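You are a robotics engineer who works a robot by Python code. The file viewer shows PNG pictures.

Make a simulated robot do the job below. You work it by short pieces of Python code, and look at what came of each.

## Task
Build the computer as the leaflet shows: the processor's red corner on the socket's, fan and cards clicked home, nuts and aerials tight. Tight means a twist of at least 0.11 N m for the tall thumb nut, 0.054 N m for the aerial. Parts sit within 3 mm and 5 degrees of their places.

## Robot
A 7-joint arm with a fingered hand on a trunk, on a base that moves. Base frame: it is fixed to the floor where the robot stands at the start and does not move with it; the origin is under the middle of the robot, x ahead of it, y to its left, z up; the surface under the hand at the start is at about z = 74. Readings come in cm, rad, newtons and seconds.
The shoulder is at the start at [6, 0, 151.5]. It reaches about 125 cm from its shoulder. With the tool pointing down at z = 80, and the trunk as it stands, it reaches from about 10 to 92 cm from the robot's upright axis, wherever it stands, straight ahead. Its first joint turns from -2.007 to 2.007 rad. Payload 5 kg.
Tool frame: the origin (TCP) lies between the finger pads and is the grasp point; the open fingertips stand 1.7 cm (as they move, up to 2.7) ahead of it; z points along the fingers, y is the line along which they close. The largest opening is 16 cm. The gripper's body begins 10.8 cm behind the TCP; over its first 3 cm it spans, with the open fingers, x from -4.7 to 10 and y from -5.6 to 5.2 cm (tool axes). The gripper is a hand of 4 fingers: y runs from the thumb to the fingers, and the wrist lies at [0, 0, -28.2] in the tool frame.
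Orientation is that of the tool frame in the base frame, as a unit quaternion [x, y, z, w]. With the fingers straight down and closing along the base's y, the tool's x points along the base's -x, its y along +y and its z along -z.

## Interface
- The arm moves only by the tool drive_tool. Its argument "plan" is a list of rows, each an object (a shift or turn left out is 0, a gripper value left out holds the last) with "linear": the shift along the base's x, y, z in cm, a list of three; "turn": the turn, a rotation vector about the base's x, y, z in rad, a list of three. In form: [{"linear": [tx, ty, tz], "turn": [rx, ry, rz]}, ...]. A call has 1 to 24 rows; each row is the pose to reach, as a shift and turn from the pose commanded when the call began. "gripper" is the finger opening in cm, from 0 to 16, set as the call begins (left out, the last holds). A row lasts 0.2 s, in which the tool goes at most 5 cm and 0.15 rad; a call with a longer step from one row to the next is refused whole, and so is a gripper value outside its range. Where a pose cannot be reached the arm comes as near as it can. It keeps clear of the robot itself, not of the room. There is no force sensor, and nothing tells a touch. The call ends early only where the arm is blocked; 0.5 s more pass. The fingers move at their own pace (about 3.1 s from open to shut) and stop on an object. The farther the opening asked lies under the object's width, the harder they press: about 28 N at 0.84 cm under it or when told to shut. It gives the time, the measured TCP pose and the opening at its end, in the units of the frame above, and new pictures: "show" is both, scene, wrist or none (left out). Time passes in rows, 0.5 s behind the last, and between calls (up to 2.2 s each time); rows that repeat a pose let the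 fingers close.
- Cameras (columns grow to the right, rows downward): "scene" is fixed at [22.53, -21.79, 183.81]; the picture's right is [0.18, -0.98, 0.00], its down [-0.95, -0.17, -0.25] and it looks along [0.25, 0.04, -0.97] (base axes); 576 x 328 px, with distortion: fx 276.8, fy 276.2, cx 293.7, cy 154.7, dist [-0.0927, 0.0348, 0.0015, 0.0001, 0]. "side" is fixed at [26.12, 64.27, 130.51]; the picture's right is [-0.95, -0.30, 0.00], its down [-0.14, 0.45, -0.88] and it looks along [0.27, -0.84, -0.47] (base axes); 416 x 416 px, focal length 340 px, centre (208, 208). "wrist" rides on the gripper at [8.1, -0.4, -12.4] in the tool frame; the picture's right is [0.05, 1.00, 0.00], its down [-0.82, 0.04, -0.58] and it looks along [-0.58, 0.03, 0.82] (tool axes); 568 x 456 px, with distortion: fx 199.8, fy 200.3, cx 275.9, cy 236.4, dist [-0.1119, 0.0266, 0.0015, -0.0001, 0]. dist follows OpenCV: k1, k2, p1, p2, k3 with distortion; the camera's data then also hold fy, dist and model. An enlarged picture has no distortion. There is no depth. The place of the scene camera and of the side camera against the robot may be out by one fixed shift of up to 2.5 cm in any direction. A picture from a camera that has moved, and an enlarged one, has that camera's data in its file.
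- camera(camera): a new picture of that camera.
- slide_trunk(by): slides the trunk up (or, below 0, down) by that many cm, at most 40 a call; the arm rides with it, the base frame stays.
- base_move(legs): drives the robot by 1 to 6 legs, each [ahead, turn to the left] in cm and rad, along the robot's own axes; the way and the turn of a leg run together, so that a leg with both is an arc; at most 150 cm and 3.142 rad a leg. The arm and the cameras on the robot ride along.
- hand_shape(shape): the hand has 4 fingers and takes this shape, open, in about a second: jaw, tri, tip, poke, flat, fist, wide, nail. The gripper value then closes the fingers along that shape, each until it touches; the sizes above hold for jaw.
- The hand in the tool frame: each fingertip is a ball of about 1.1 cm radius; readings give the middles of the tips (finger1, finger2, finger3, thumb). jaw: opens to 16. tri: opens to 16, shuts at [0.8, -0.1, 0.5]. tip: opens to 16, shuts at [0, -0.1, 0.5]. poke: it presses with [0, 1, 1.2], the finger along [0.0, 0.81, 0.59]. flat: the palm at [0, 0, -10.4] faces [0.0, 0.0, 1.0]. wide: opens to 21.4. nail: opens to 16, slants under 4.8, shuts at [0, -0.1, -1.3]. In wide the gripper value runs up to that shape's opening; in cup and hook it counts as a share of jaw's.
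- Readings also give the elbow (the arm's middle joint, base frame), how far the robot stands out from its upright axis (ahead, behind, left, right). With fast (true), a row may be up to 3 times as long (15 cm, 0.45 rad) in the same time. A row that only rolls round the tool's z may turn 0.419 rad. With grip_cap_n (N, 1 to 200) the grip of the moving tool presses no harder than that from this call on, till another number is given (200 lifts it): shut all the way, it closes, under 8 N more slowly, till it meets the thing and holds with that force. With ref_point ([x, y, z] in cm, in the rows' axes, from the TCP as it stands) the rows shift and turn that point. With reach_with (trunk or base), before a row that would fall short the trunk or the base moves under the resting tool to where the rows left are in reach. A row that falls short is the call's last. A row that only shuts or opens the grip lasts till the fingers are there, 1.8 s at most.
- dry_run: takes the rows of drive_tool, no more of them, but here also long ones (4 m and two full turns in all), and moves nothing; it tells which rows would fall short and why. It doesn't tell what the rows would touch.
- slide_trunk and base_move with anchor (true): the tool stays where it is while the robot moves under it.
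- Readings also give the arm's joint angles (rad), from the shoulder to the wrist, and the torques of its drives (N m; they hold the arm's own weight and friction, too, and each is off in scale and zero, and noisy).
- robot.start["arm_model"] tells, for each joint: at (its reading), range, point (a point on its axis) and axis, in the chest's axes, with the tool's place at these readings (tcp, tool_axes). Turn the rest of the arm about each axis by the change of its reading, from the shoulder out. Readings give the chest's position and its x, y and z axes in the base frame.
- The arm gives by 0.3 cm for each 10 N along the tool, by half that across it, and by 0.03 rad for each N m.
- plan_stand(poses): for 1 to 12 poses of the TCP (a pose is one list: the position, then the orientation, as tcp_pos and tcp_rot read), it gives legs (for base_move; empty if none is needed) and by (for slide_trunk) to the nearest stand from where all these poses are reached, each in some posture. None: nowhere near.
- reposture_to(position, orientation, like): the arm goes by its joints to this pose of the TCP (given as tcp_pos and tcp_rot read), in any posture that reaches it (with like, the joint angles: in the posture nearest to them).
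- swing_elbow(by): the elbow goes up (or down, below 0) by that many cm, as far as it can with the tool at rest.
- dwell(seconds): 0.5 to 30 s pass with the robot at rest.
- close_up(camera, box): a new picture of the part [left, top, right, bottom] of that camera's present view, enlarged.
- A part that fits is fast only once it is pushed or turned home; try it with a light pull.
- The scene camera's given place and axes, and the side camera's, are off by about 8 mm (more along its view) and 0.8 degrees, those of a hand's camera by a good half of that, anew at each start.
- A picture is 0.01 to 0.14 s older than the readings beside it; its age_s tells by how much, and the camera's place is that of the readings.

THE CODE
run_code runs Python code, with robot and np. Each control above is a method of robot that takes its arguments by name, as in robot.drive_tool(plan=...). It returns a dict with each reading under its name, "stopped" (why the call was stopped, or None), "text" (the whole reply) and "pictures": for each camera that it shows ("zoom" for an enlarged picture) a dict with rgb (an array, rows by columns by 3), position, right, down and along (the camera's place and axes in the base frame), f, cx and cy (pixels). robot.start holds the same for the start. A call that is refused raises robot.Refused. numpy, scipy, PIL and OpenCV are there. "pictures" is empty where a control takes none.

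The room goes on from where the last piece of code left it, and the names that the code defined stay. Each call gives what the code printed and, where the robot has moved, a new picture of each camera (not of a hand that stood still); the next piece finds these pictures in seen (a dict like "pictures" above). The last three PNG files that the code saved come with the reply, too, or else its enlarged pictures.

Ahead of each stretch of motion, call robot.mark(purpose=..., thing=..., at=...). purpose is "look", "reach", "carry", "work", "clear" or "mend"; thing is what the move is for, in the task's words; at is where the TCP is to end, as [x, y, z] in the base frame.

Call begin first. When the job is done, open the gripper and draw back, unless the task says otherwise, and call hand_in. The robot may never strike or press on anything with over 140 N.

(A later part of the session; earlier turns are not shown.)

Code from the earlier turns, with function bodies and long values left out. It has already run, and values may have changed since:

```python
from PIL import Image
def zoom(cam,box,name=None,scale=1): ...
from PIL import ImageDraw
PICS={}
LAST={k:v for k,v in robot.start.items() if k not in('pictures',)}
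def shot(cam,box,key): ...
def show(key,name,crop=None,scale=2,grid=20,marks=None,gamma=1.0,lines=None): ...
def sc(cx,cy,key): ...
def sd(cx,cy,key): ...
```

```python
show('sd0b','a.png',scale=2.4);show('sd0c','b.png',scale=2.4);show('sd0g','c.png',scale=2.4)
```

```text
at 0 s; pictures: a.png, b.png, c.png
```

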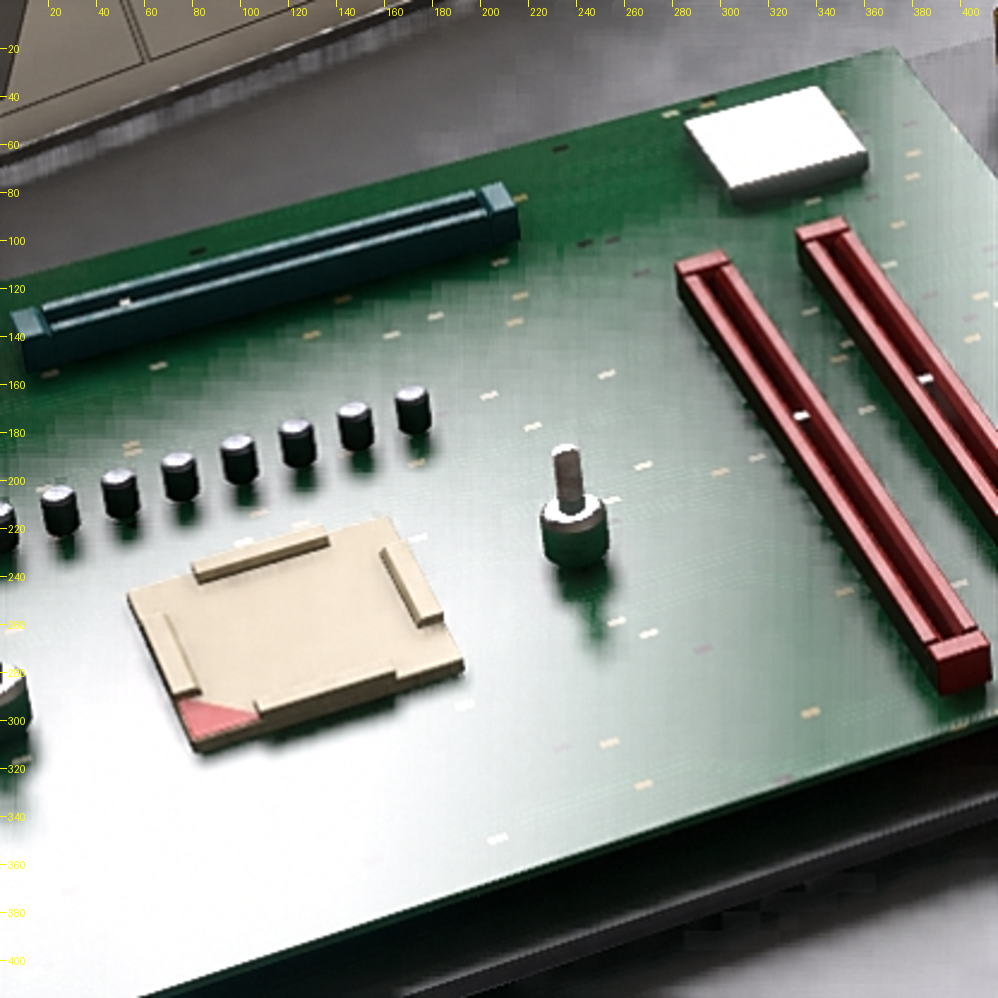

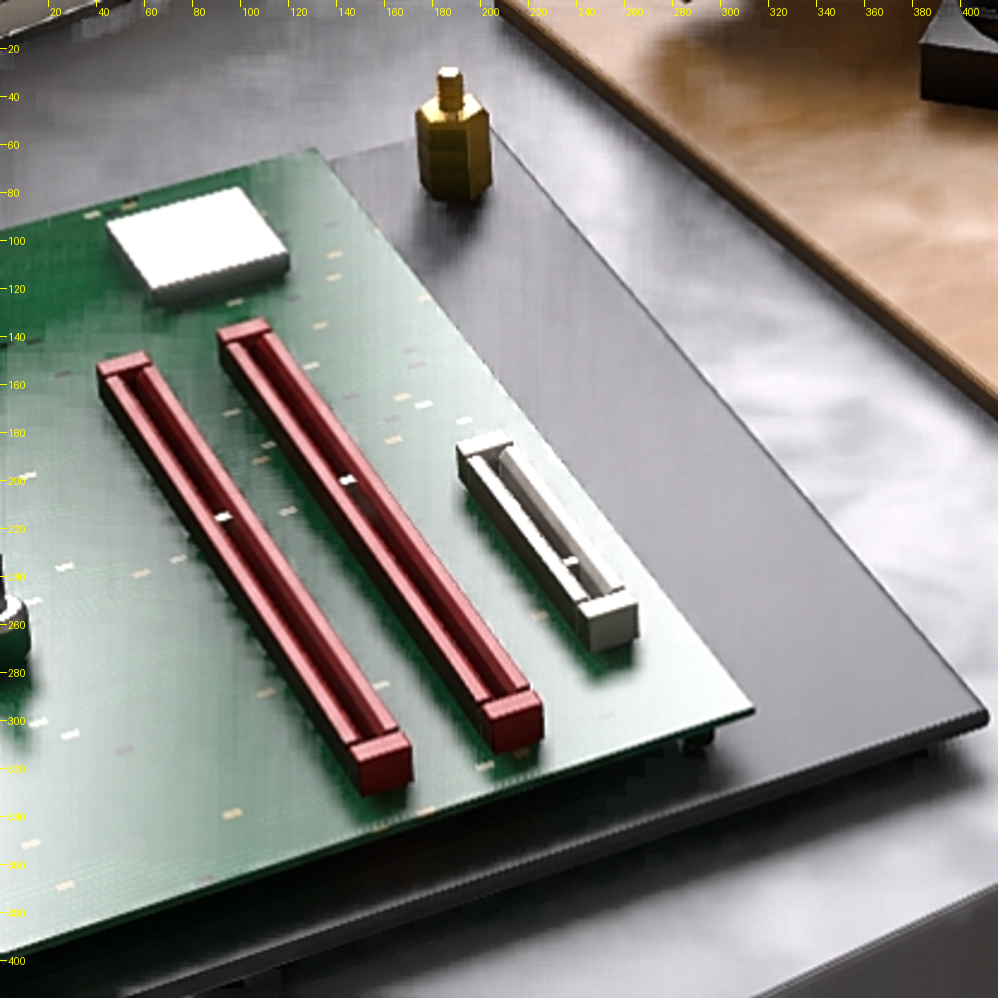

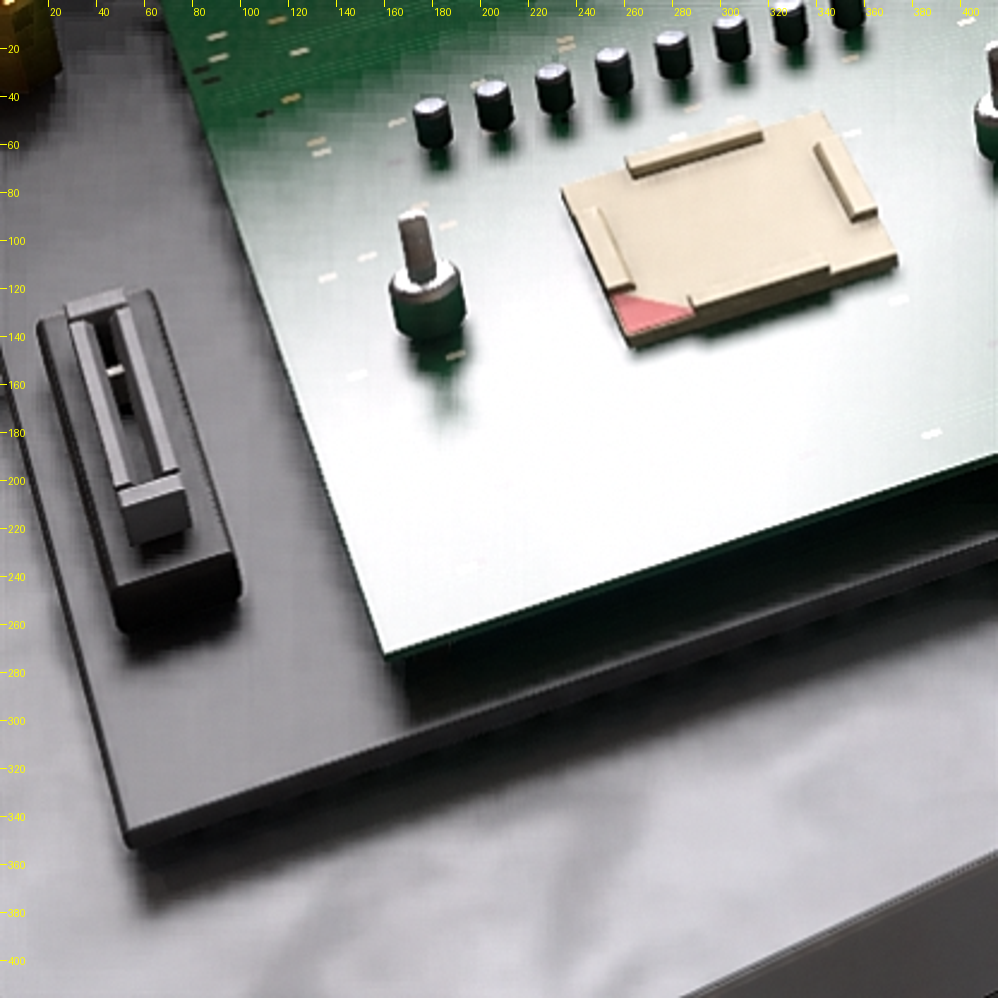

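```python
show('sc0c','a.png',scale=2.4);show('sc0d','b.png',scale=2.4);show('sc0e','c.png',scale=2.4)
```

```text
at 0 s; pictures: a.png, b.png, c.png
```

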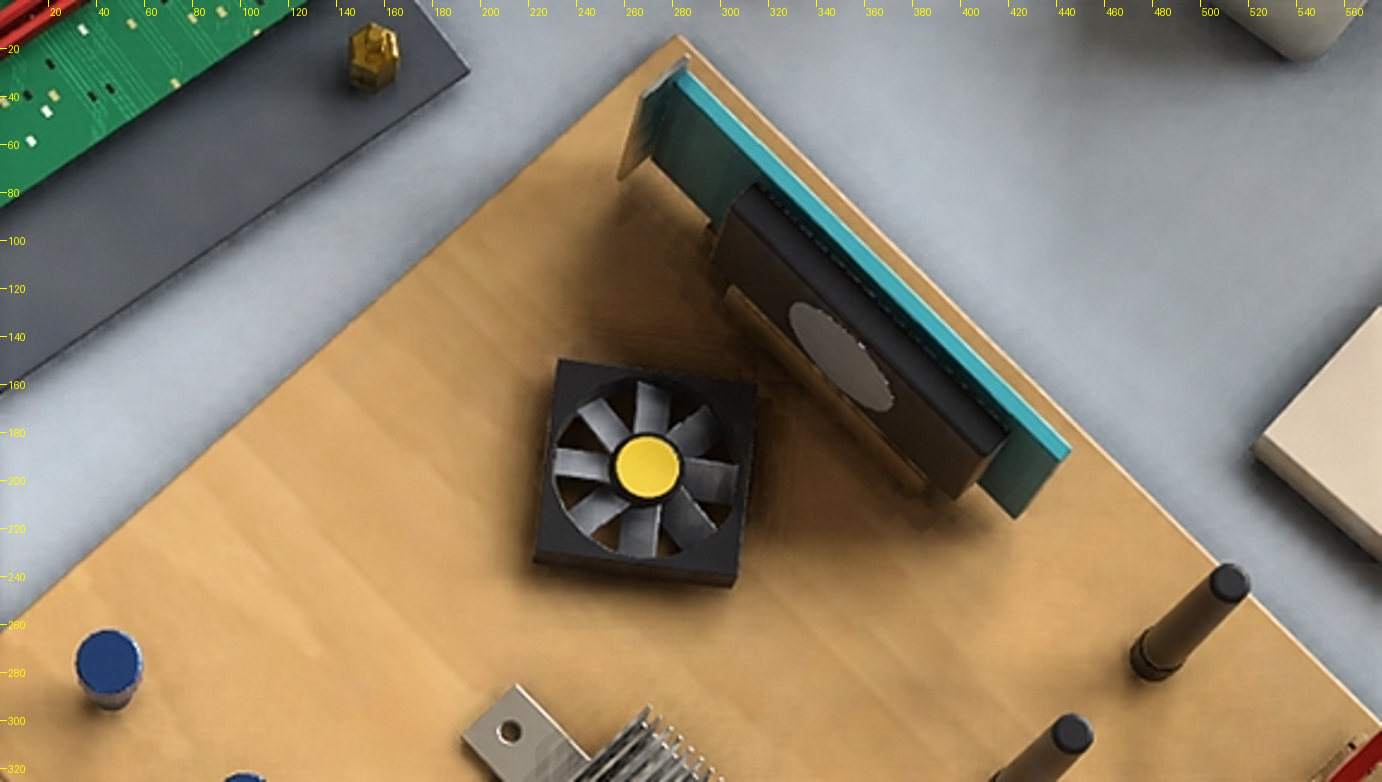

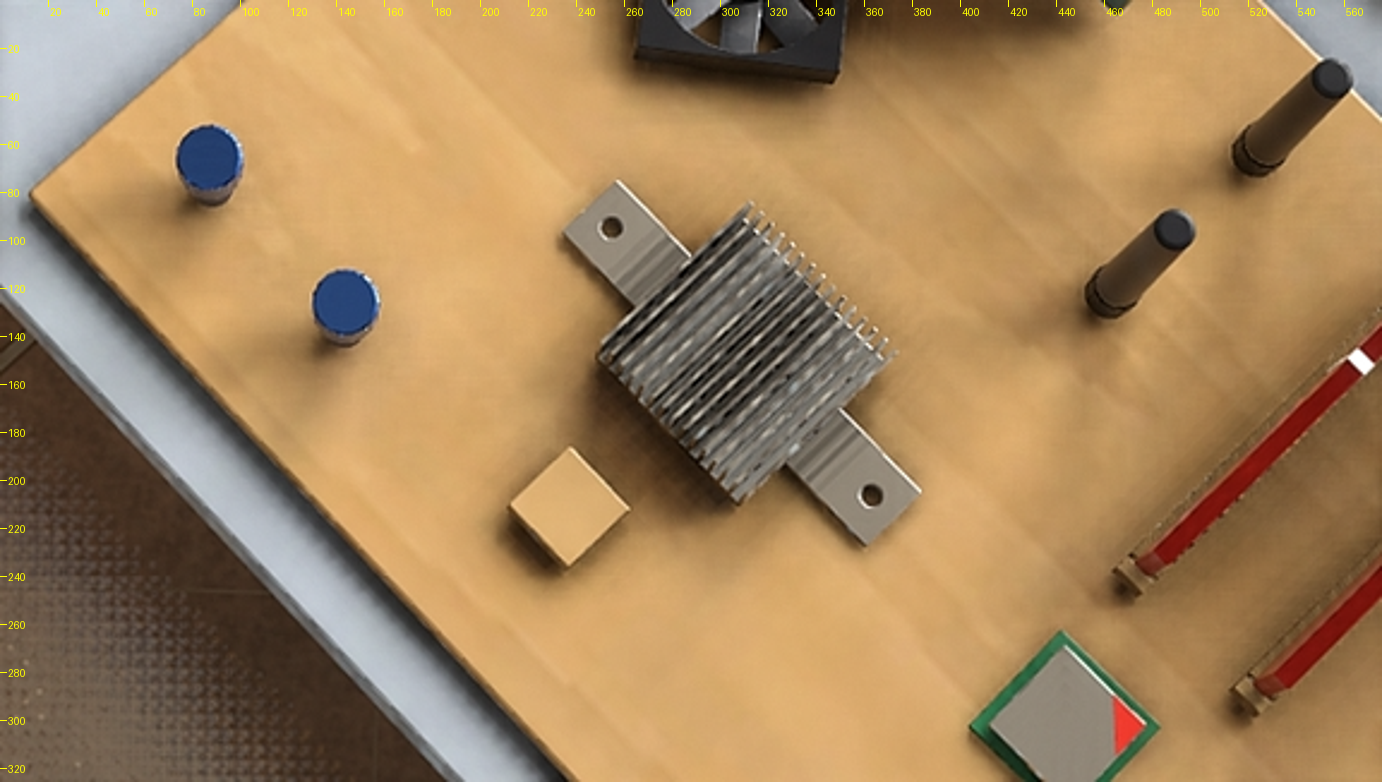

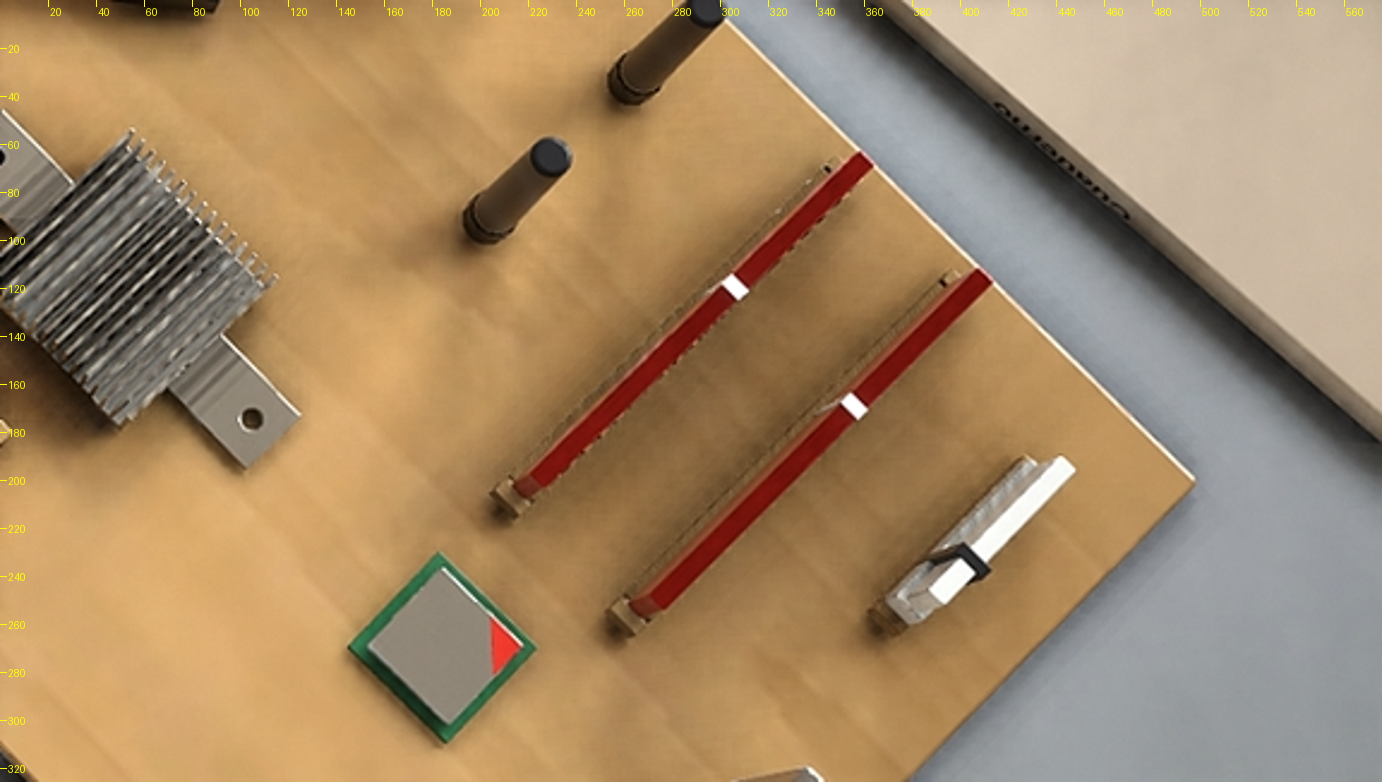

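```python
show('sd0d','a.png',scale=2.4);show('sd0e','b.png',scale=2.4);show('sd0f','c.png',scale=2.4)
```

```text
at 0 s; pictures: a.png, b.png, c.png
```

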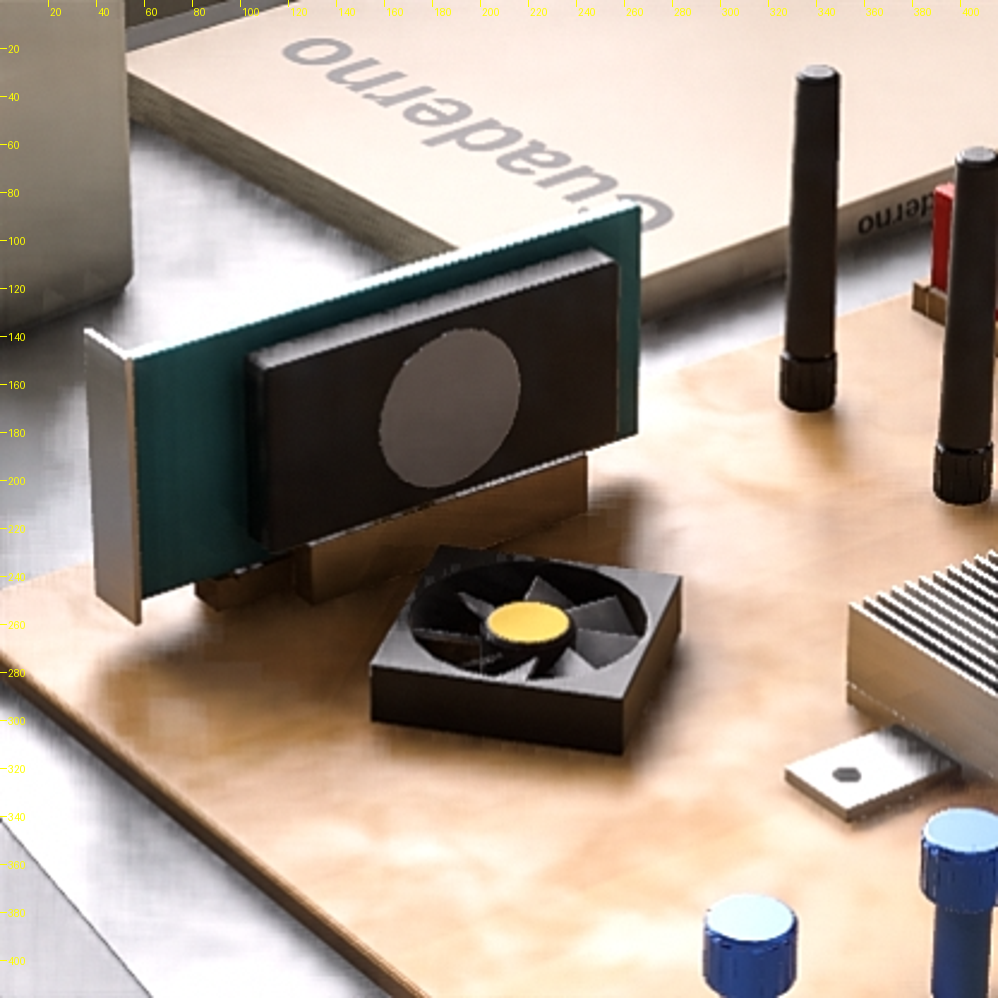

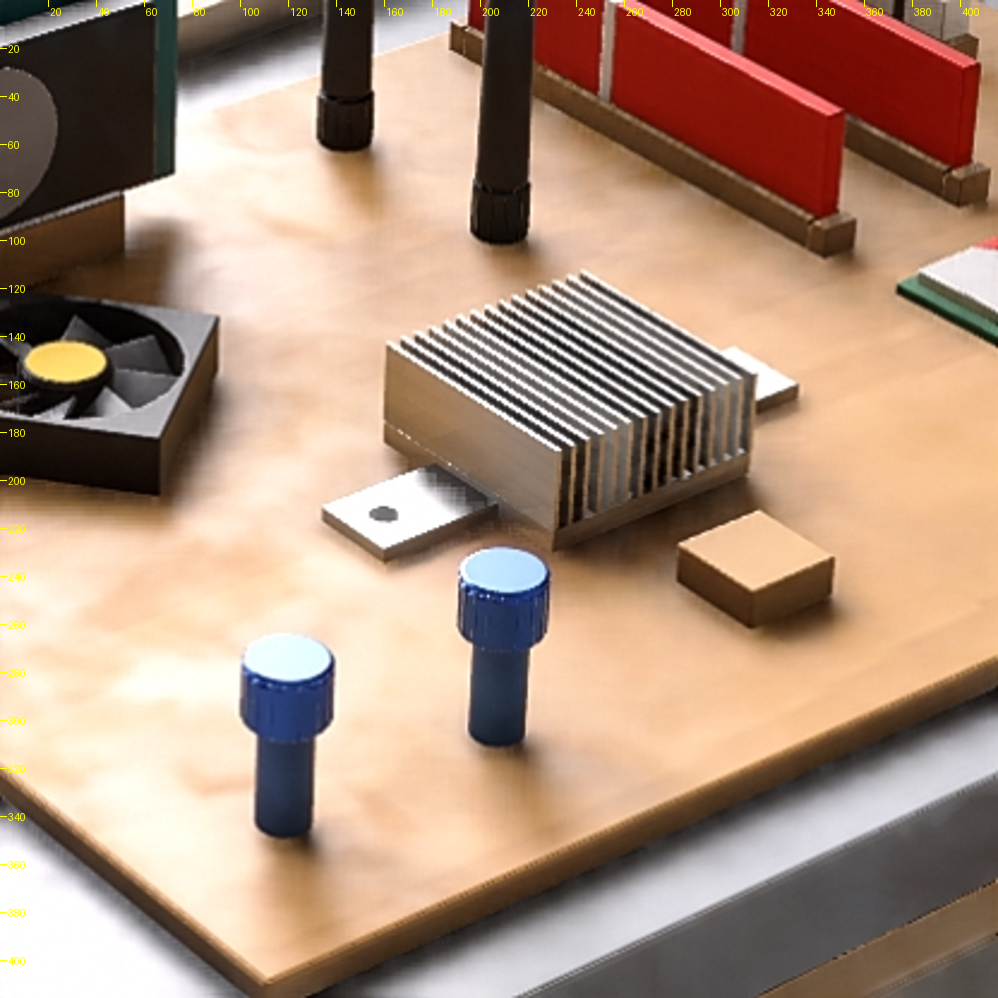

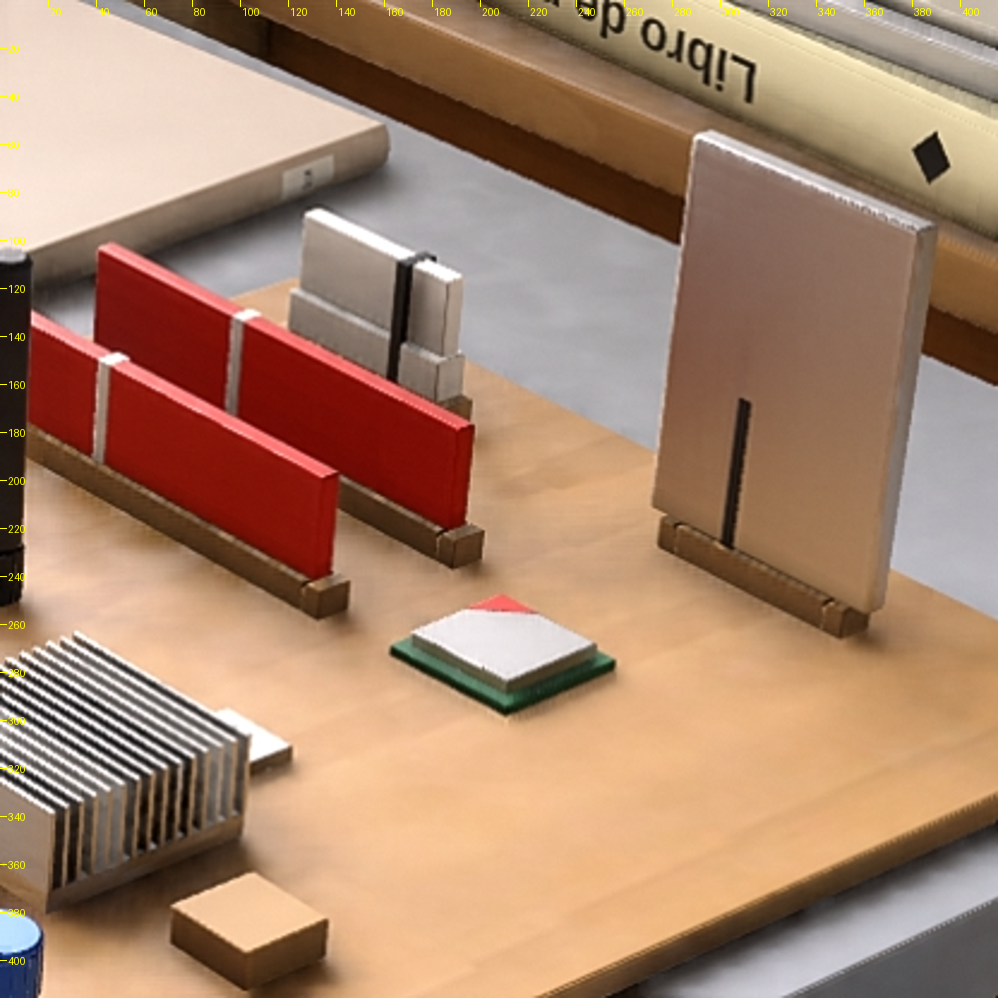

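```python
shot('wrist',[295,150,405,260],'w0a'); shot('wrist',[360,95,470,205],'w0b'); shot('wrist',[430,185,540,315],'w0c')
print(PICS['w0a']['rgb'].shape,PICS['w0a']['f'])
show('sc0f','a.png',scale=2.4);show('sd0h','b.png',scale=2.4);show('w0a','c.png',scale=2)
```

```text
(453, 568, 3) 773.6
at 0 s; pictures: a.png, b.png, c.png
```

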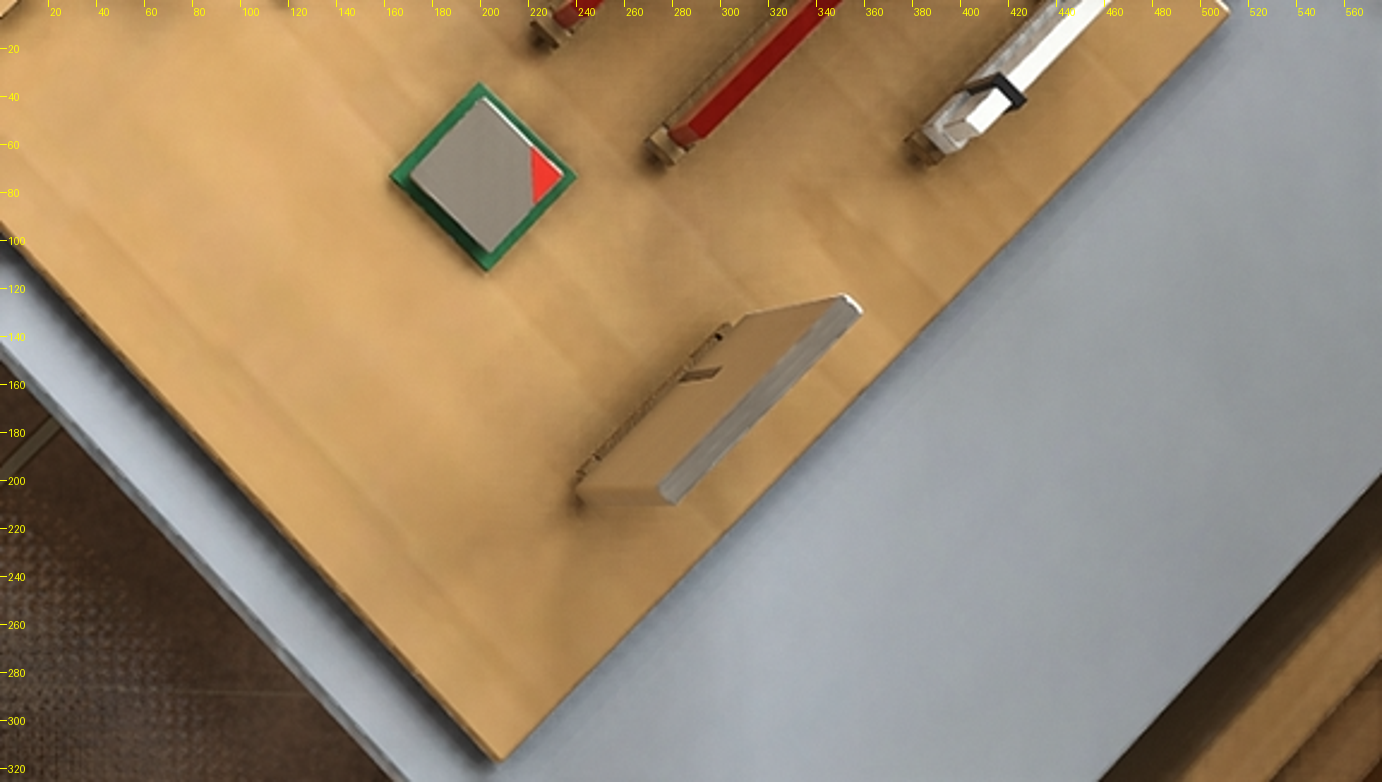

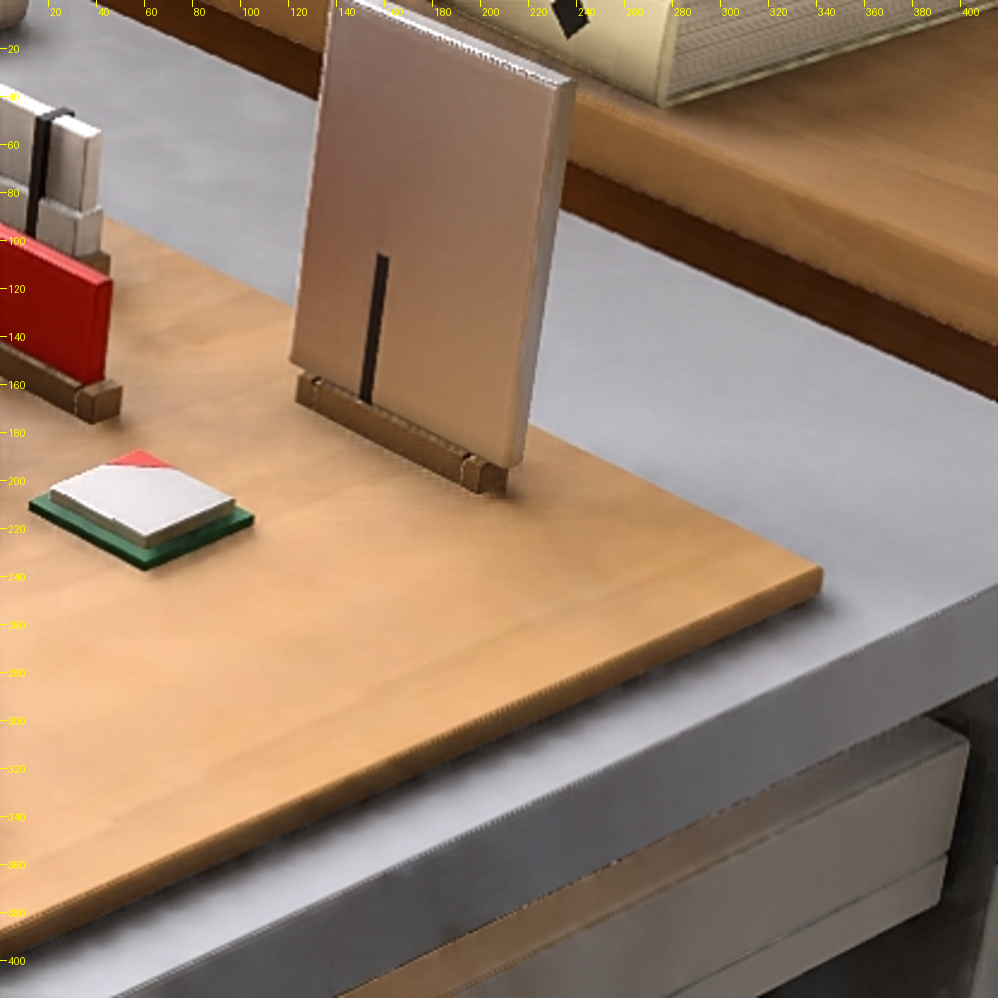

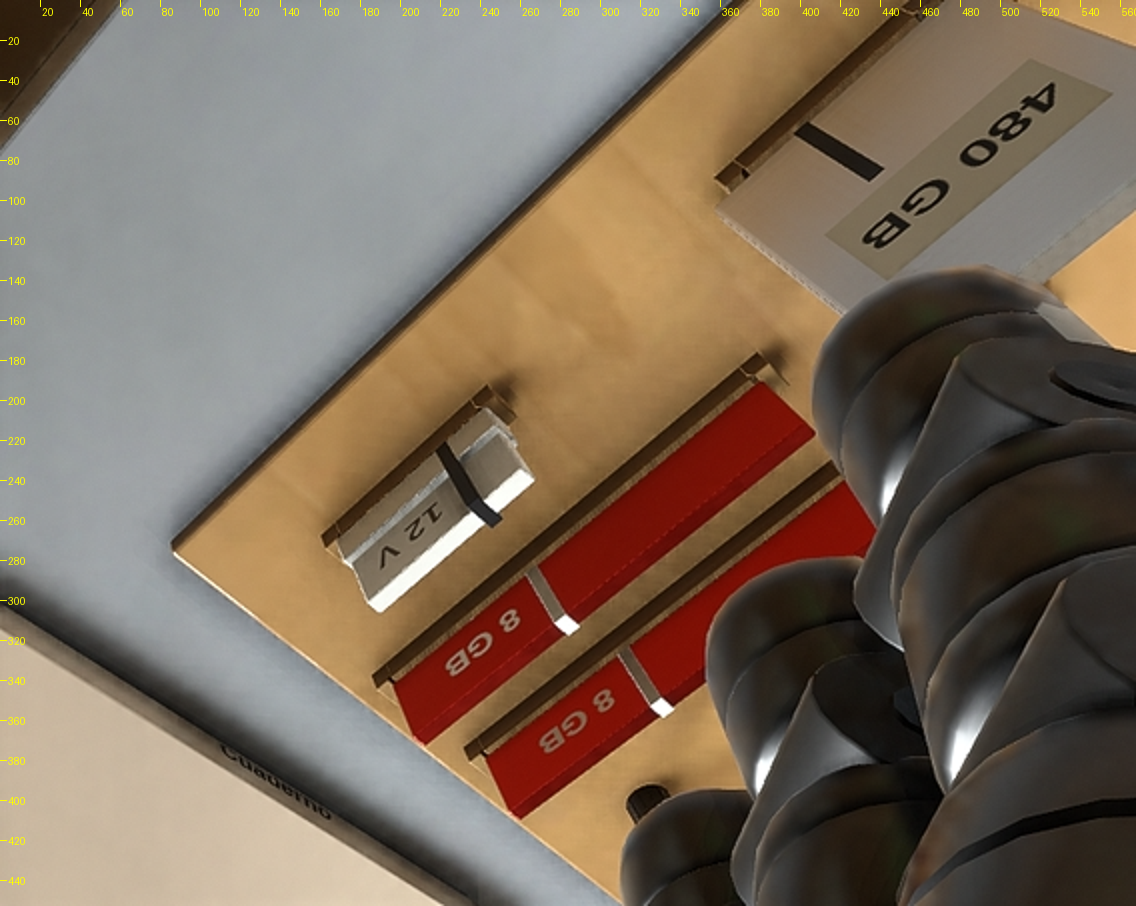

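```python
shot('wrist',[395,95,490,190],'w0b'); shot('wrist',[440,195,535,320],'w0c')
OBS=[]  # (key,name,u,v,sigma)
def ob(key,scale,d,off=(0,0),sig=0.6):
    for n,(u,v) in d.items():
        OBS[:]=[o for o in OBS if not(o[0]==key and o[1]==n)]
        OBS.append((key,n,u/scale+off[0],v/scale+off[1],sig))
ob('sc0a',2.4,dict(pcb_BL=(762,170),pcb_FL=(166,543),pcb_BR=(1222,754),tray_BL=(711,74),tray_FL=(71,472),key_ssd=(346,323),key_gpu=(816,382),sock_FL=(415,570),sock_BL=(545,486),sock_BR=(633,603),sock_FR=(502,687),chip_BL=(1081,648),chip_BR=(1137,718),chip_FR=(1059,770),chip_FL=(1003,701)))
ob('sc0b',2.4,dict(pcb_FR=(583,623),pcb_BR=(1198,209),key_r1=(712,265),key_r2=(761,330),key_pl=(690,486),tray_BR=(1307,316),tray_FR=(644,767)))
ob('sd0a',2.4,dict(pcb_BL=(259,214),pcb_FL=(500,914),tray_BL=(30,297),key_ssd=(231,631),key_gpu=(675,157),sock_FL=(745,597),sock_BL=(677,448),sock_BR=(937,372)))
ob('sd0b',2.4,dict(pcb_BR=(893,46),chip_BL=(684,122),chip_BR=(818,86),chip_FR=(866,151),chip_FL=(731,187),key_r1=(801,415),key_r2=(925,378),sock_FR=(463,660),sock_FL=(196,740),sock_BL=(128,593),sock_BR=(388,516)))
ob('sd0c',2.4,dict(pcb_FR=(755,709),pcb_BR=(314,148),key_pl=(571,561),key_r1=(223,517),key_r2=(347,480),tray_FR=(988,711)))
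ob('sd0g',2.4,dict(tray_FL=(128,832)))
ob('sc0c',2.4,dict(fan1=(559,359),fan2=(757,384),fan3=(736,573),fan4=(535,548),hub=(647,467),nut1=(108,661),aer1=(1229,582),aer2=(1072,733),holeL=(510,731),brd_BL=(679,35),gpu_tr=(1066,447)))
ob('sd0d',2.4,dict(hub=(528,622),fan2=(441,546),fan3=(683,576),fan4=(623,698),fan1=(371,666),aer1=(818,71),aer2=(977,153),holeL=(846,774),nut1=(750,918),nut2=(966,831),gpu_tr=(636,203)))
ob('sc0d',2.4,dict(nut1=(209,156),nut2=(345,300),holeL=(611,227),holeR=(872,495),earL1=(618,180),earL2=(563,231),earR1=(922,490),earR2=(865,545),blk1=(571,447),blk2=(629,508),blk3=(568,566),blk4=(511,504),brd_FL=(30,193)))
ob('sd0e',2.4,dict(nut1=(287,657),nut2=(503,570),holeL=(383,513),earL1=(322,509),earL2=(385,549),earR1=(736,346),earR2=(798,384),blk1=(678,544),blk2=(758,510),blk3=(835,556),blk4=(754,591),brd_FL=(268,981)))
ob('sc0e',2.4,dict(cpuA=(439,552),cpuB=(536,648),cpuC=(445,741),cpuD=(348,646),ihsA=(443,567),ihsB=(522,646),ihsC=(448,724),ihsD=(369,644),ram1k=(734,287),ram2k=(854,406),brd_BR=(1195,478)))
ob('sd0f',2.4,dict(cpuA=(390,648),cpuC=(616,661),cpuD=(507,706),ihsA=(412,633),ihsB=(503,594),ihsC=(597,644),ihsD=(507,682),ram1k=(114,358),ram2k=(246,315)))
ob('sc0f',2.4,dict(brd_FR=(499,760)))
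ob('sd0h',2.4,dict(brd_FR=(822,567)))
ob('w0a',2,dict(brd_BR=(174,552),ram2k=(566,626),ram1k=(661,708)))
show('w0b','a.png',scale=2);show('w0c','b.png',scale=2)
shot('scene',[400,200,496,254],'sc0h'); shot('side',[280,65,349,134],'sd0i')
a=show('sc0h',None,scale=2);b=show('sd0i',None,scale=2)
im=Image.new('RGB',(a.width+b.width,max(a.height,b.height)));im.paste(a,(0,0));im.paste(b,(a.width,0));im.save('c.png')
```

```text
at 0 s; pictures: a.png, b.png, c.png
```

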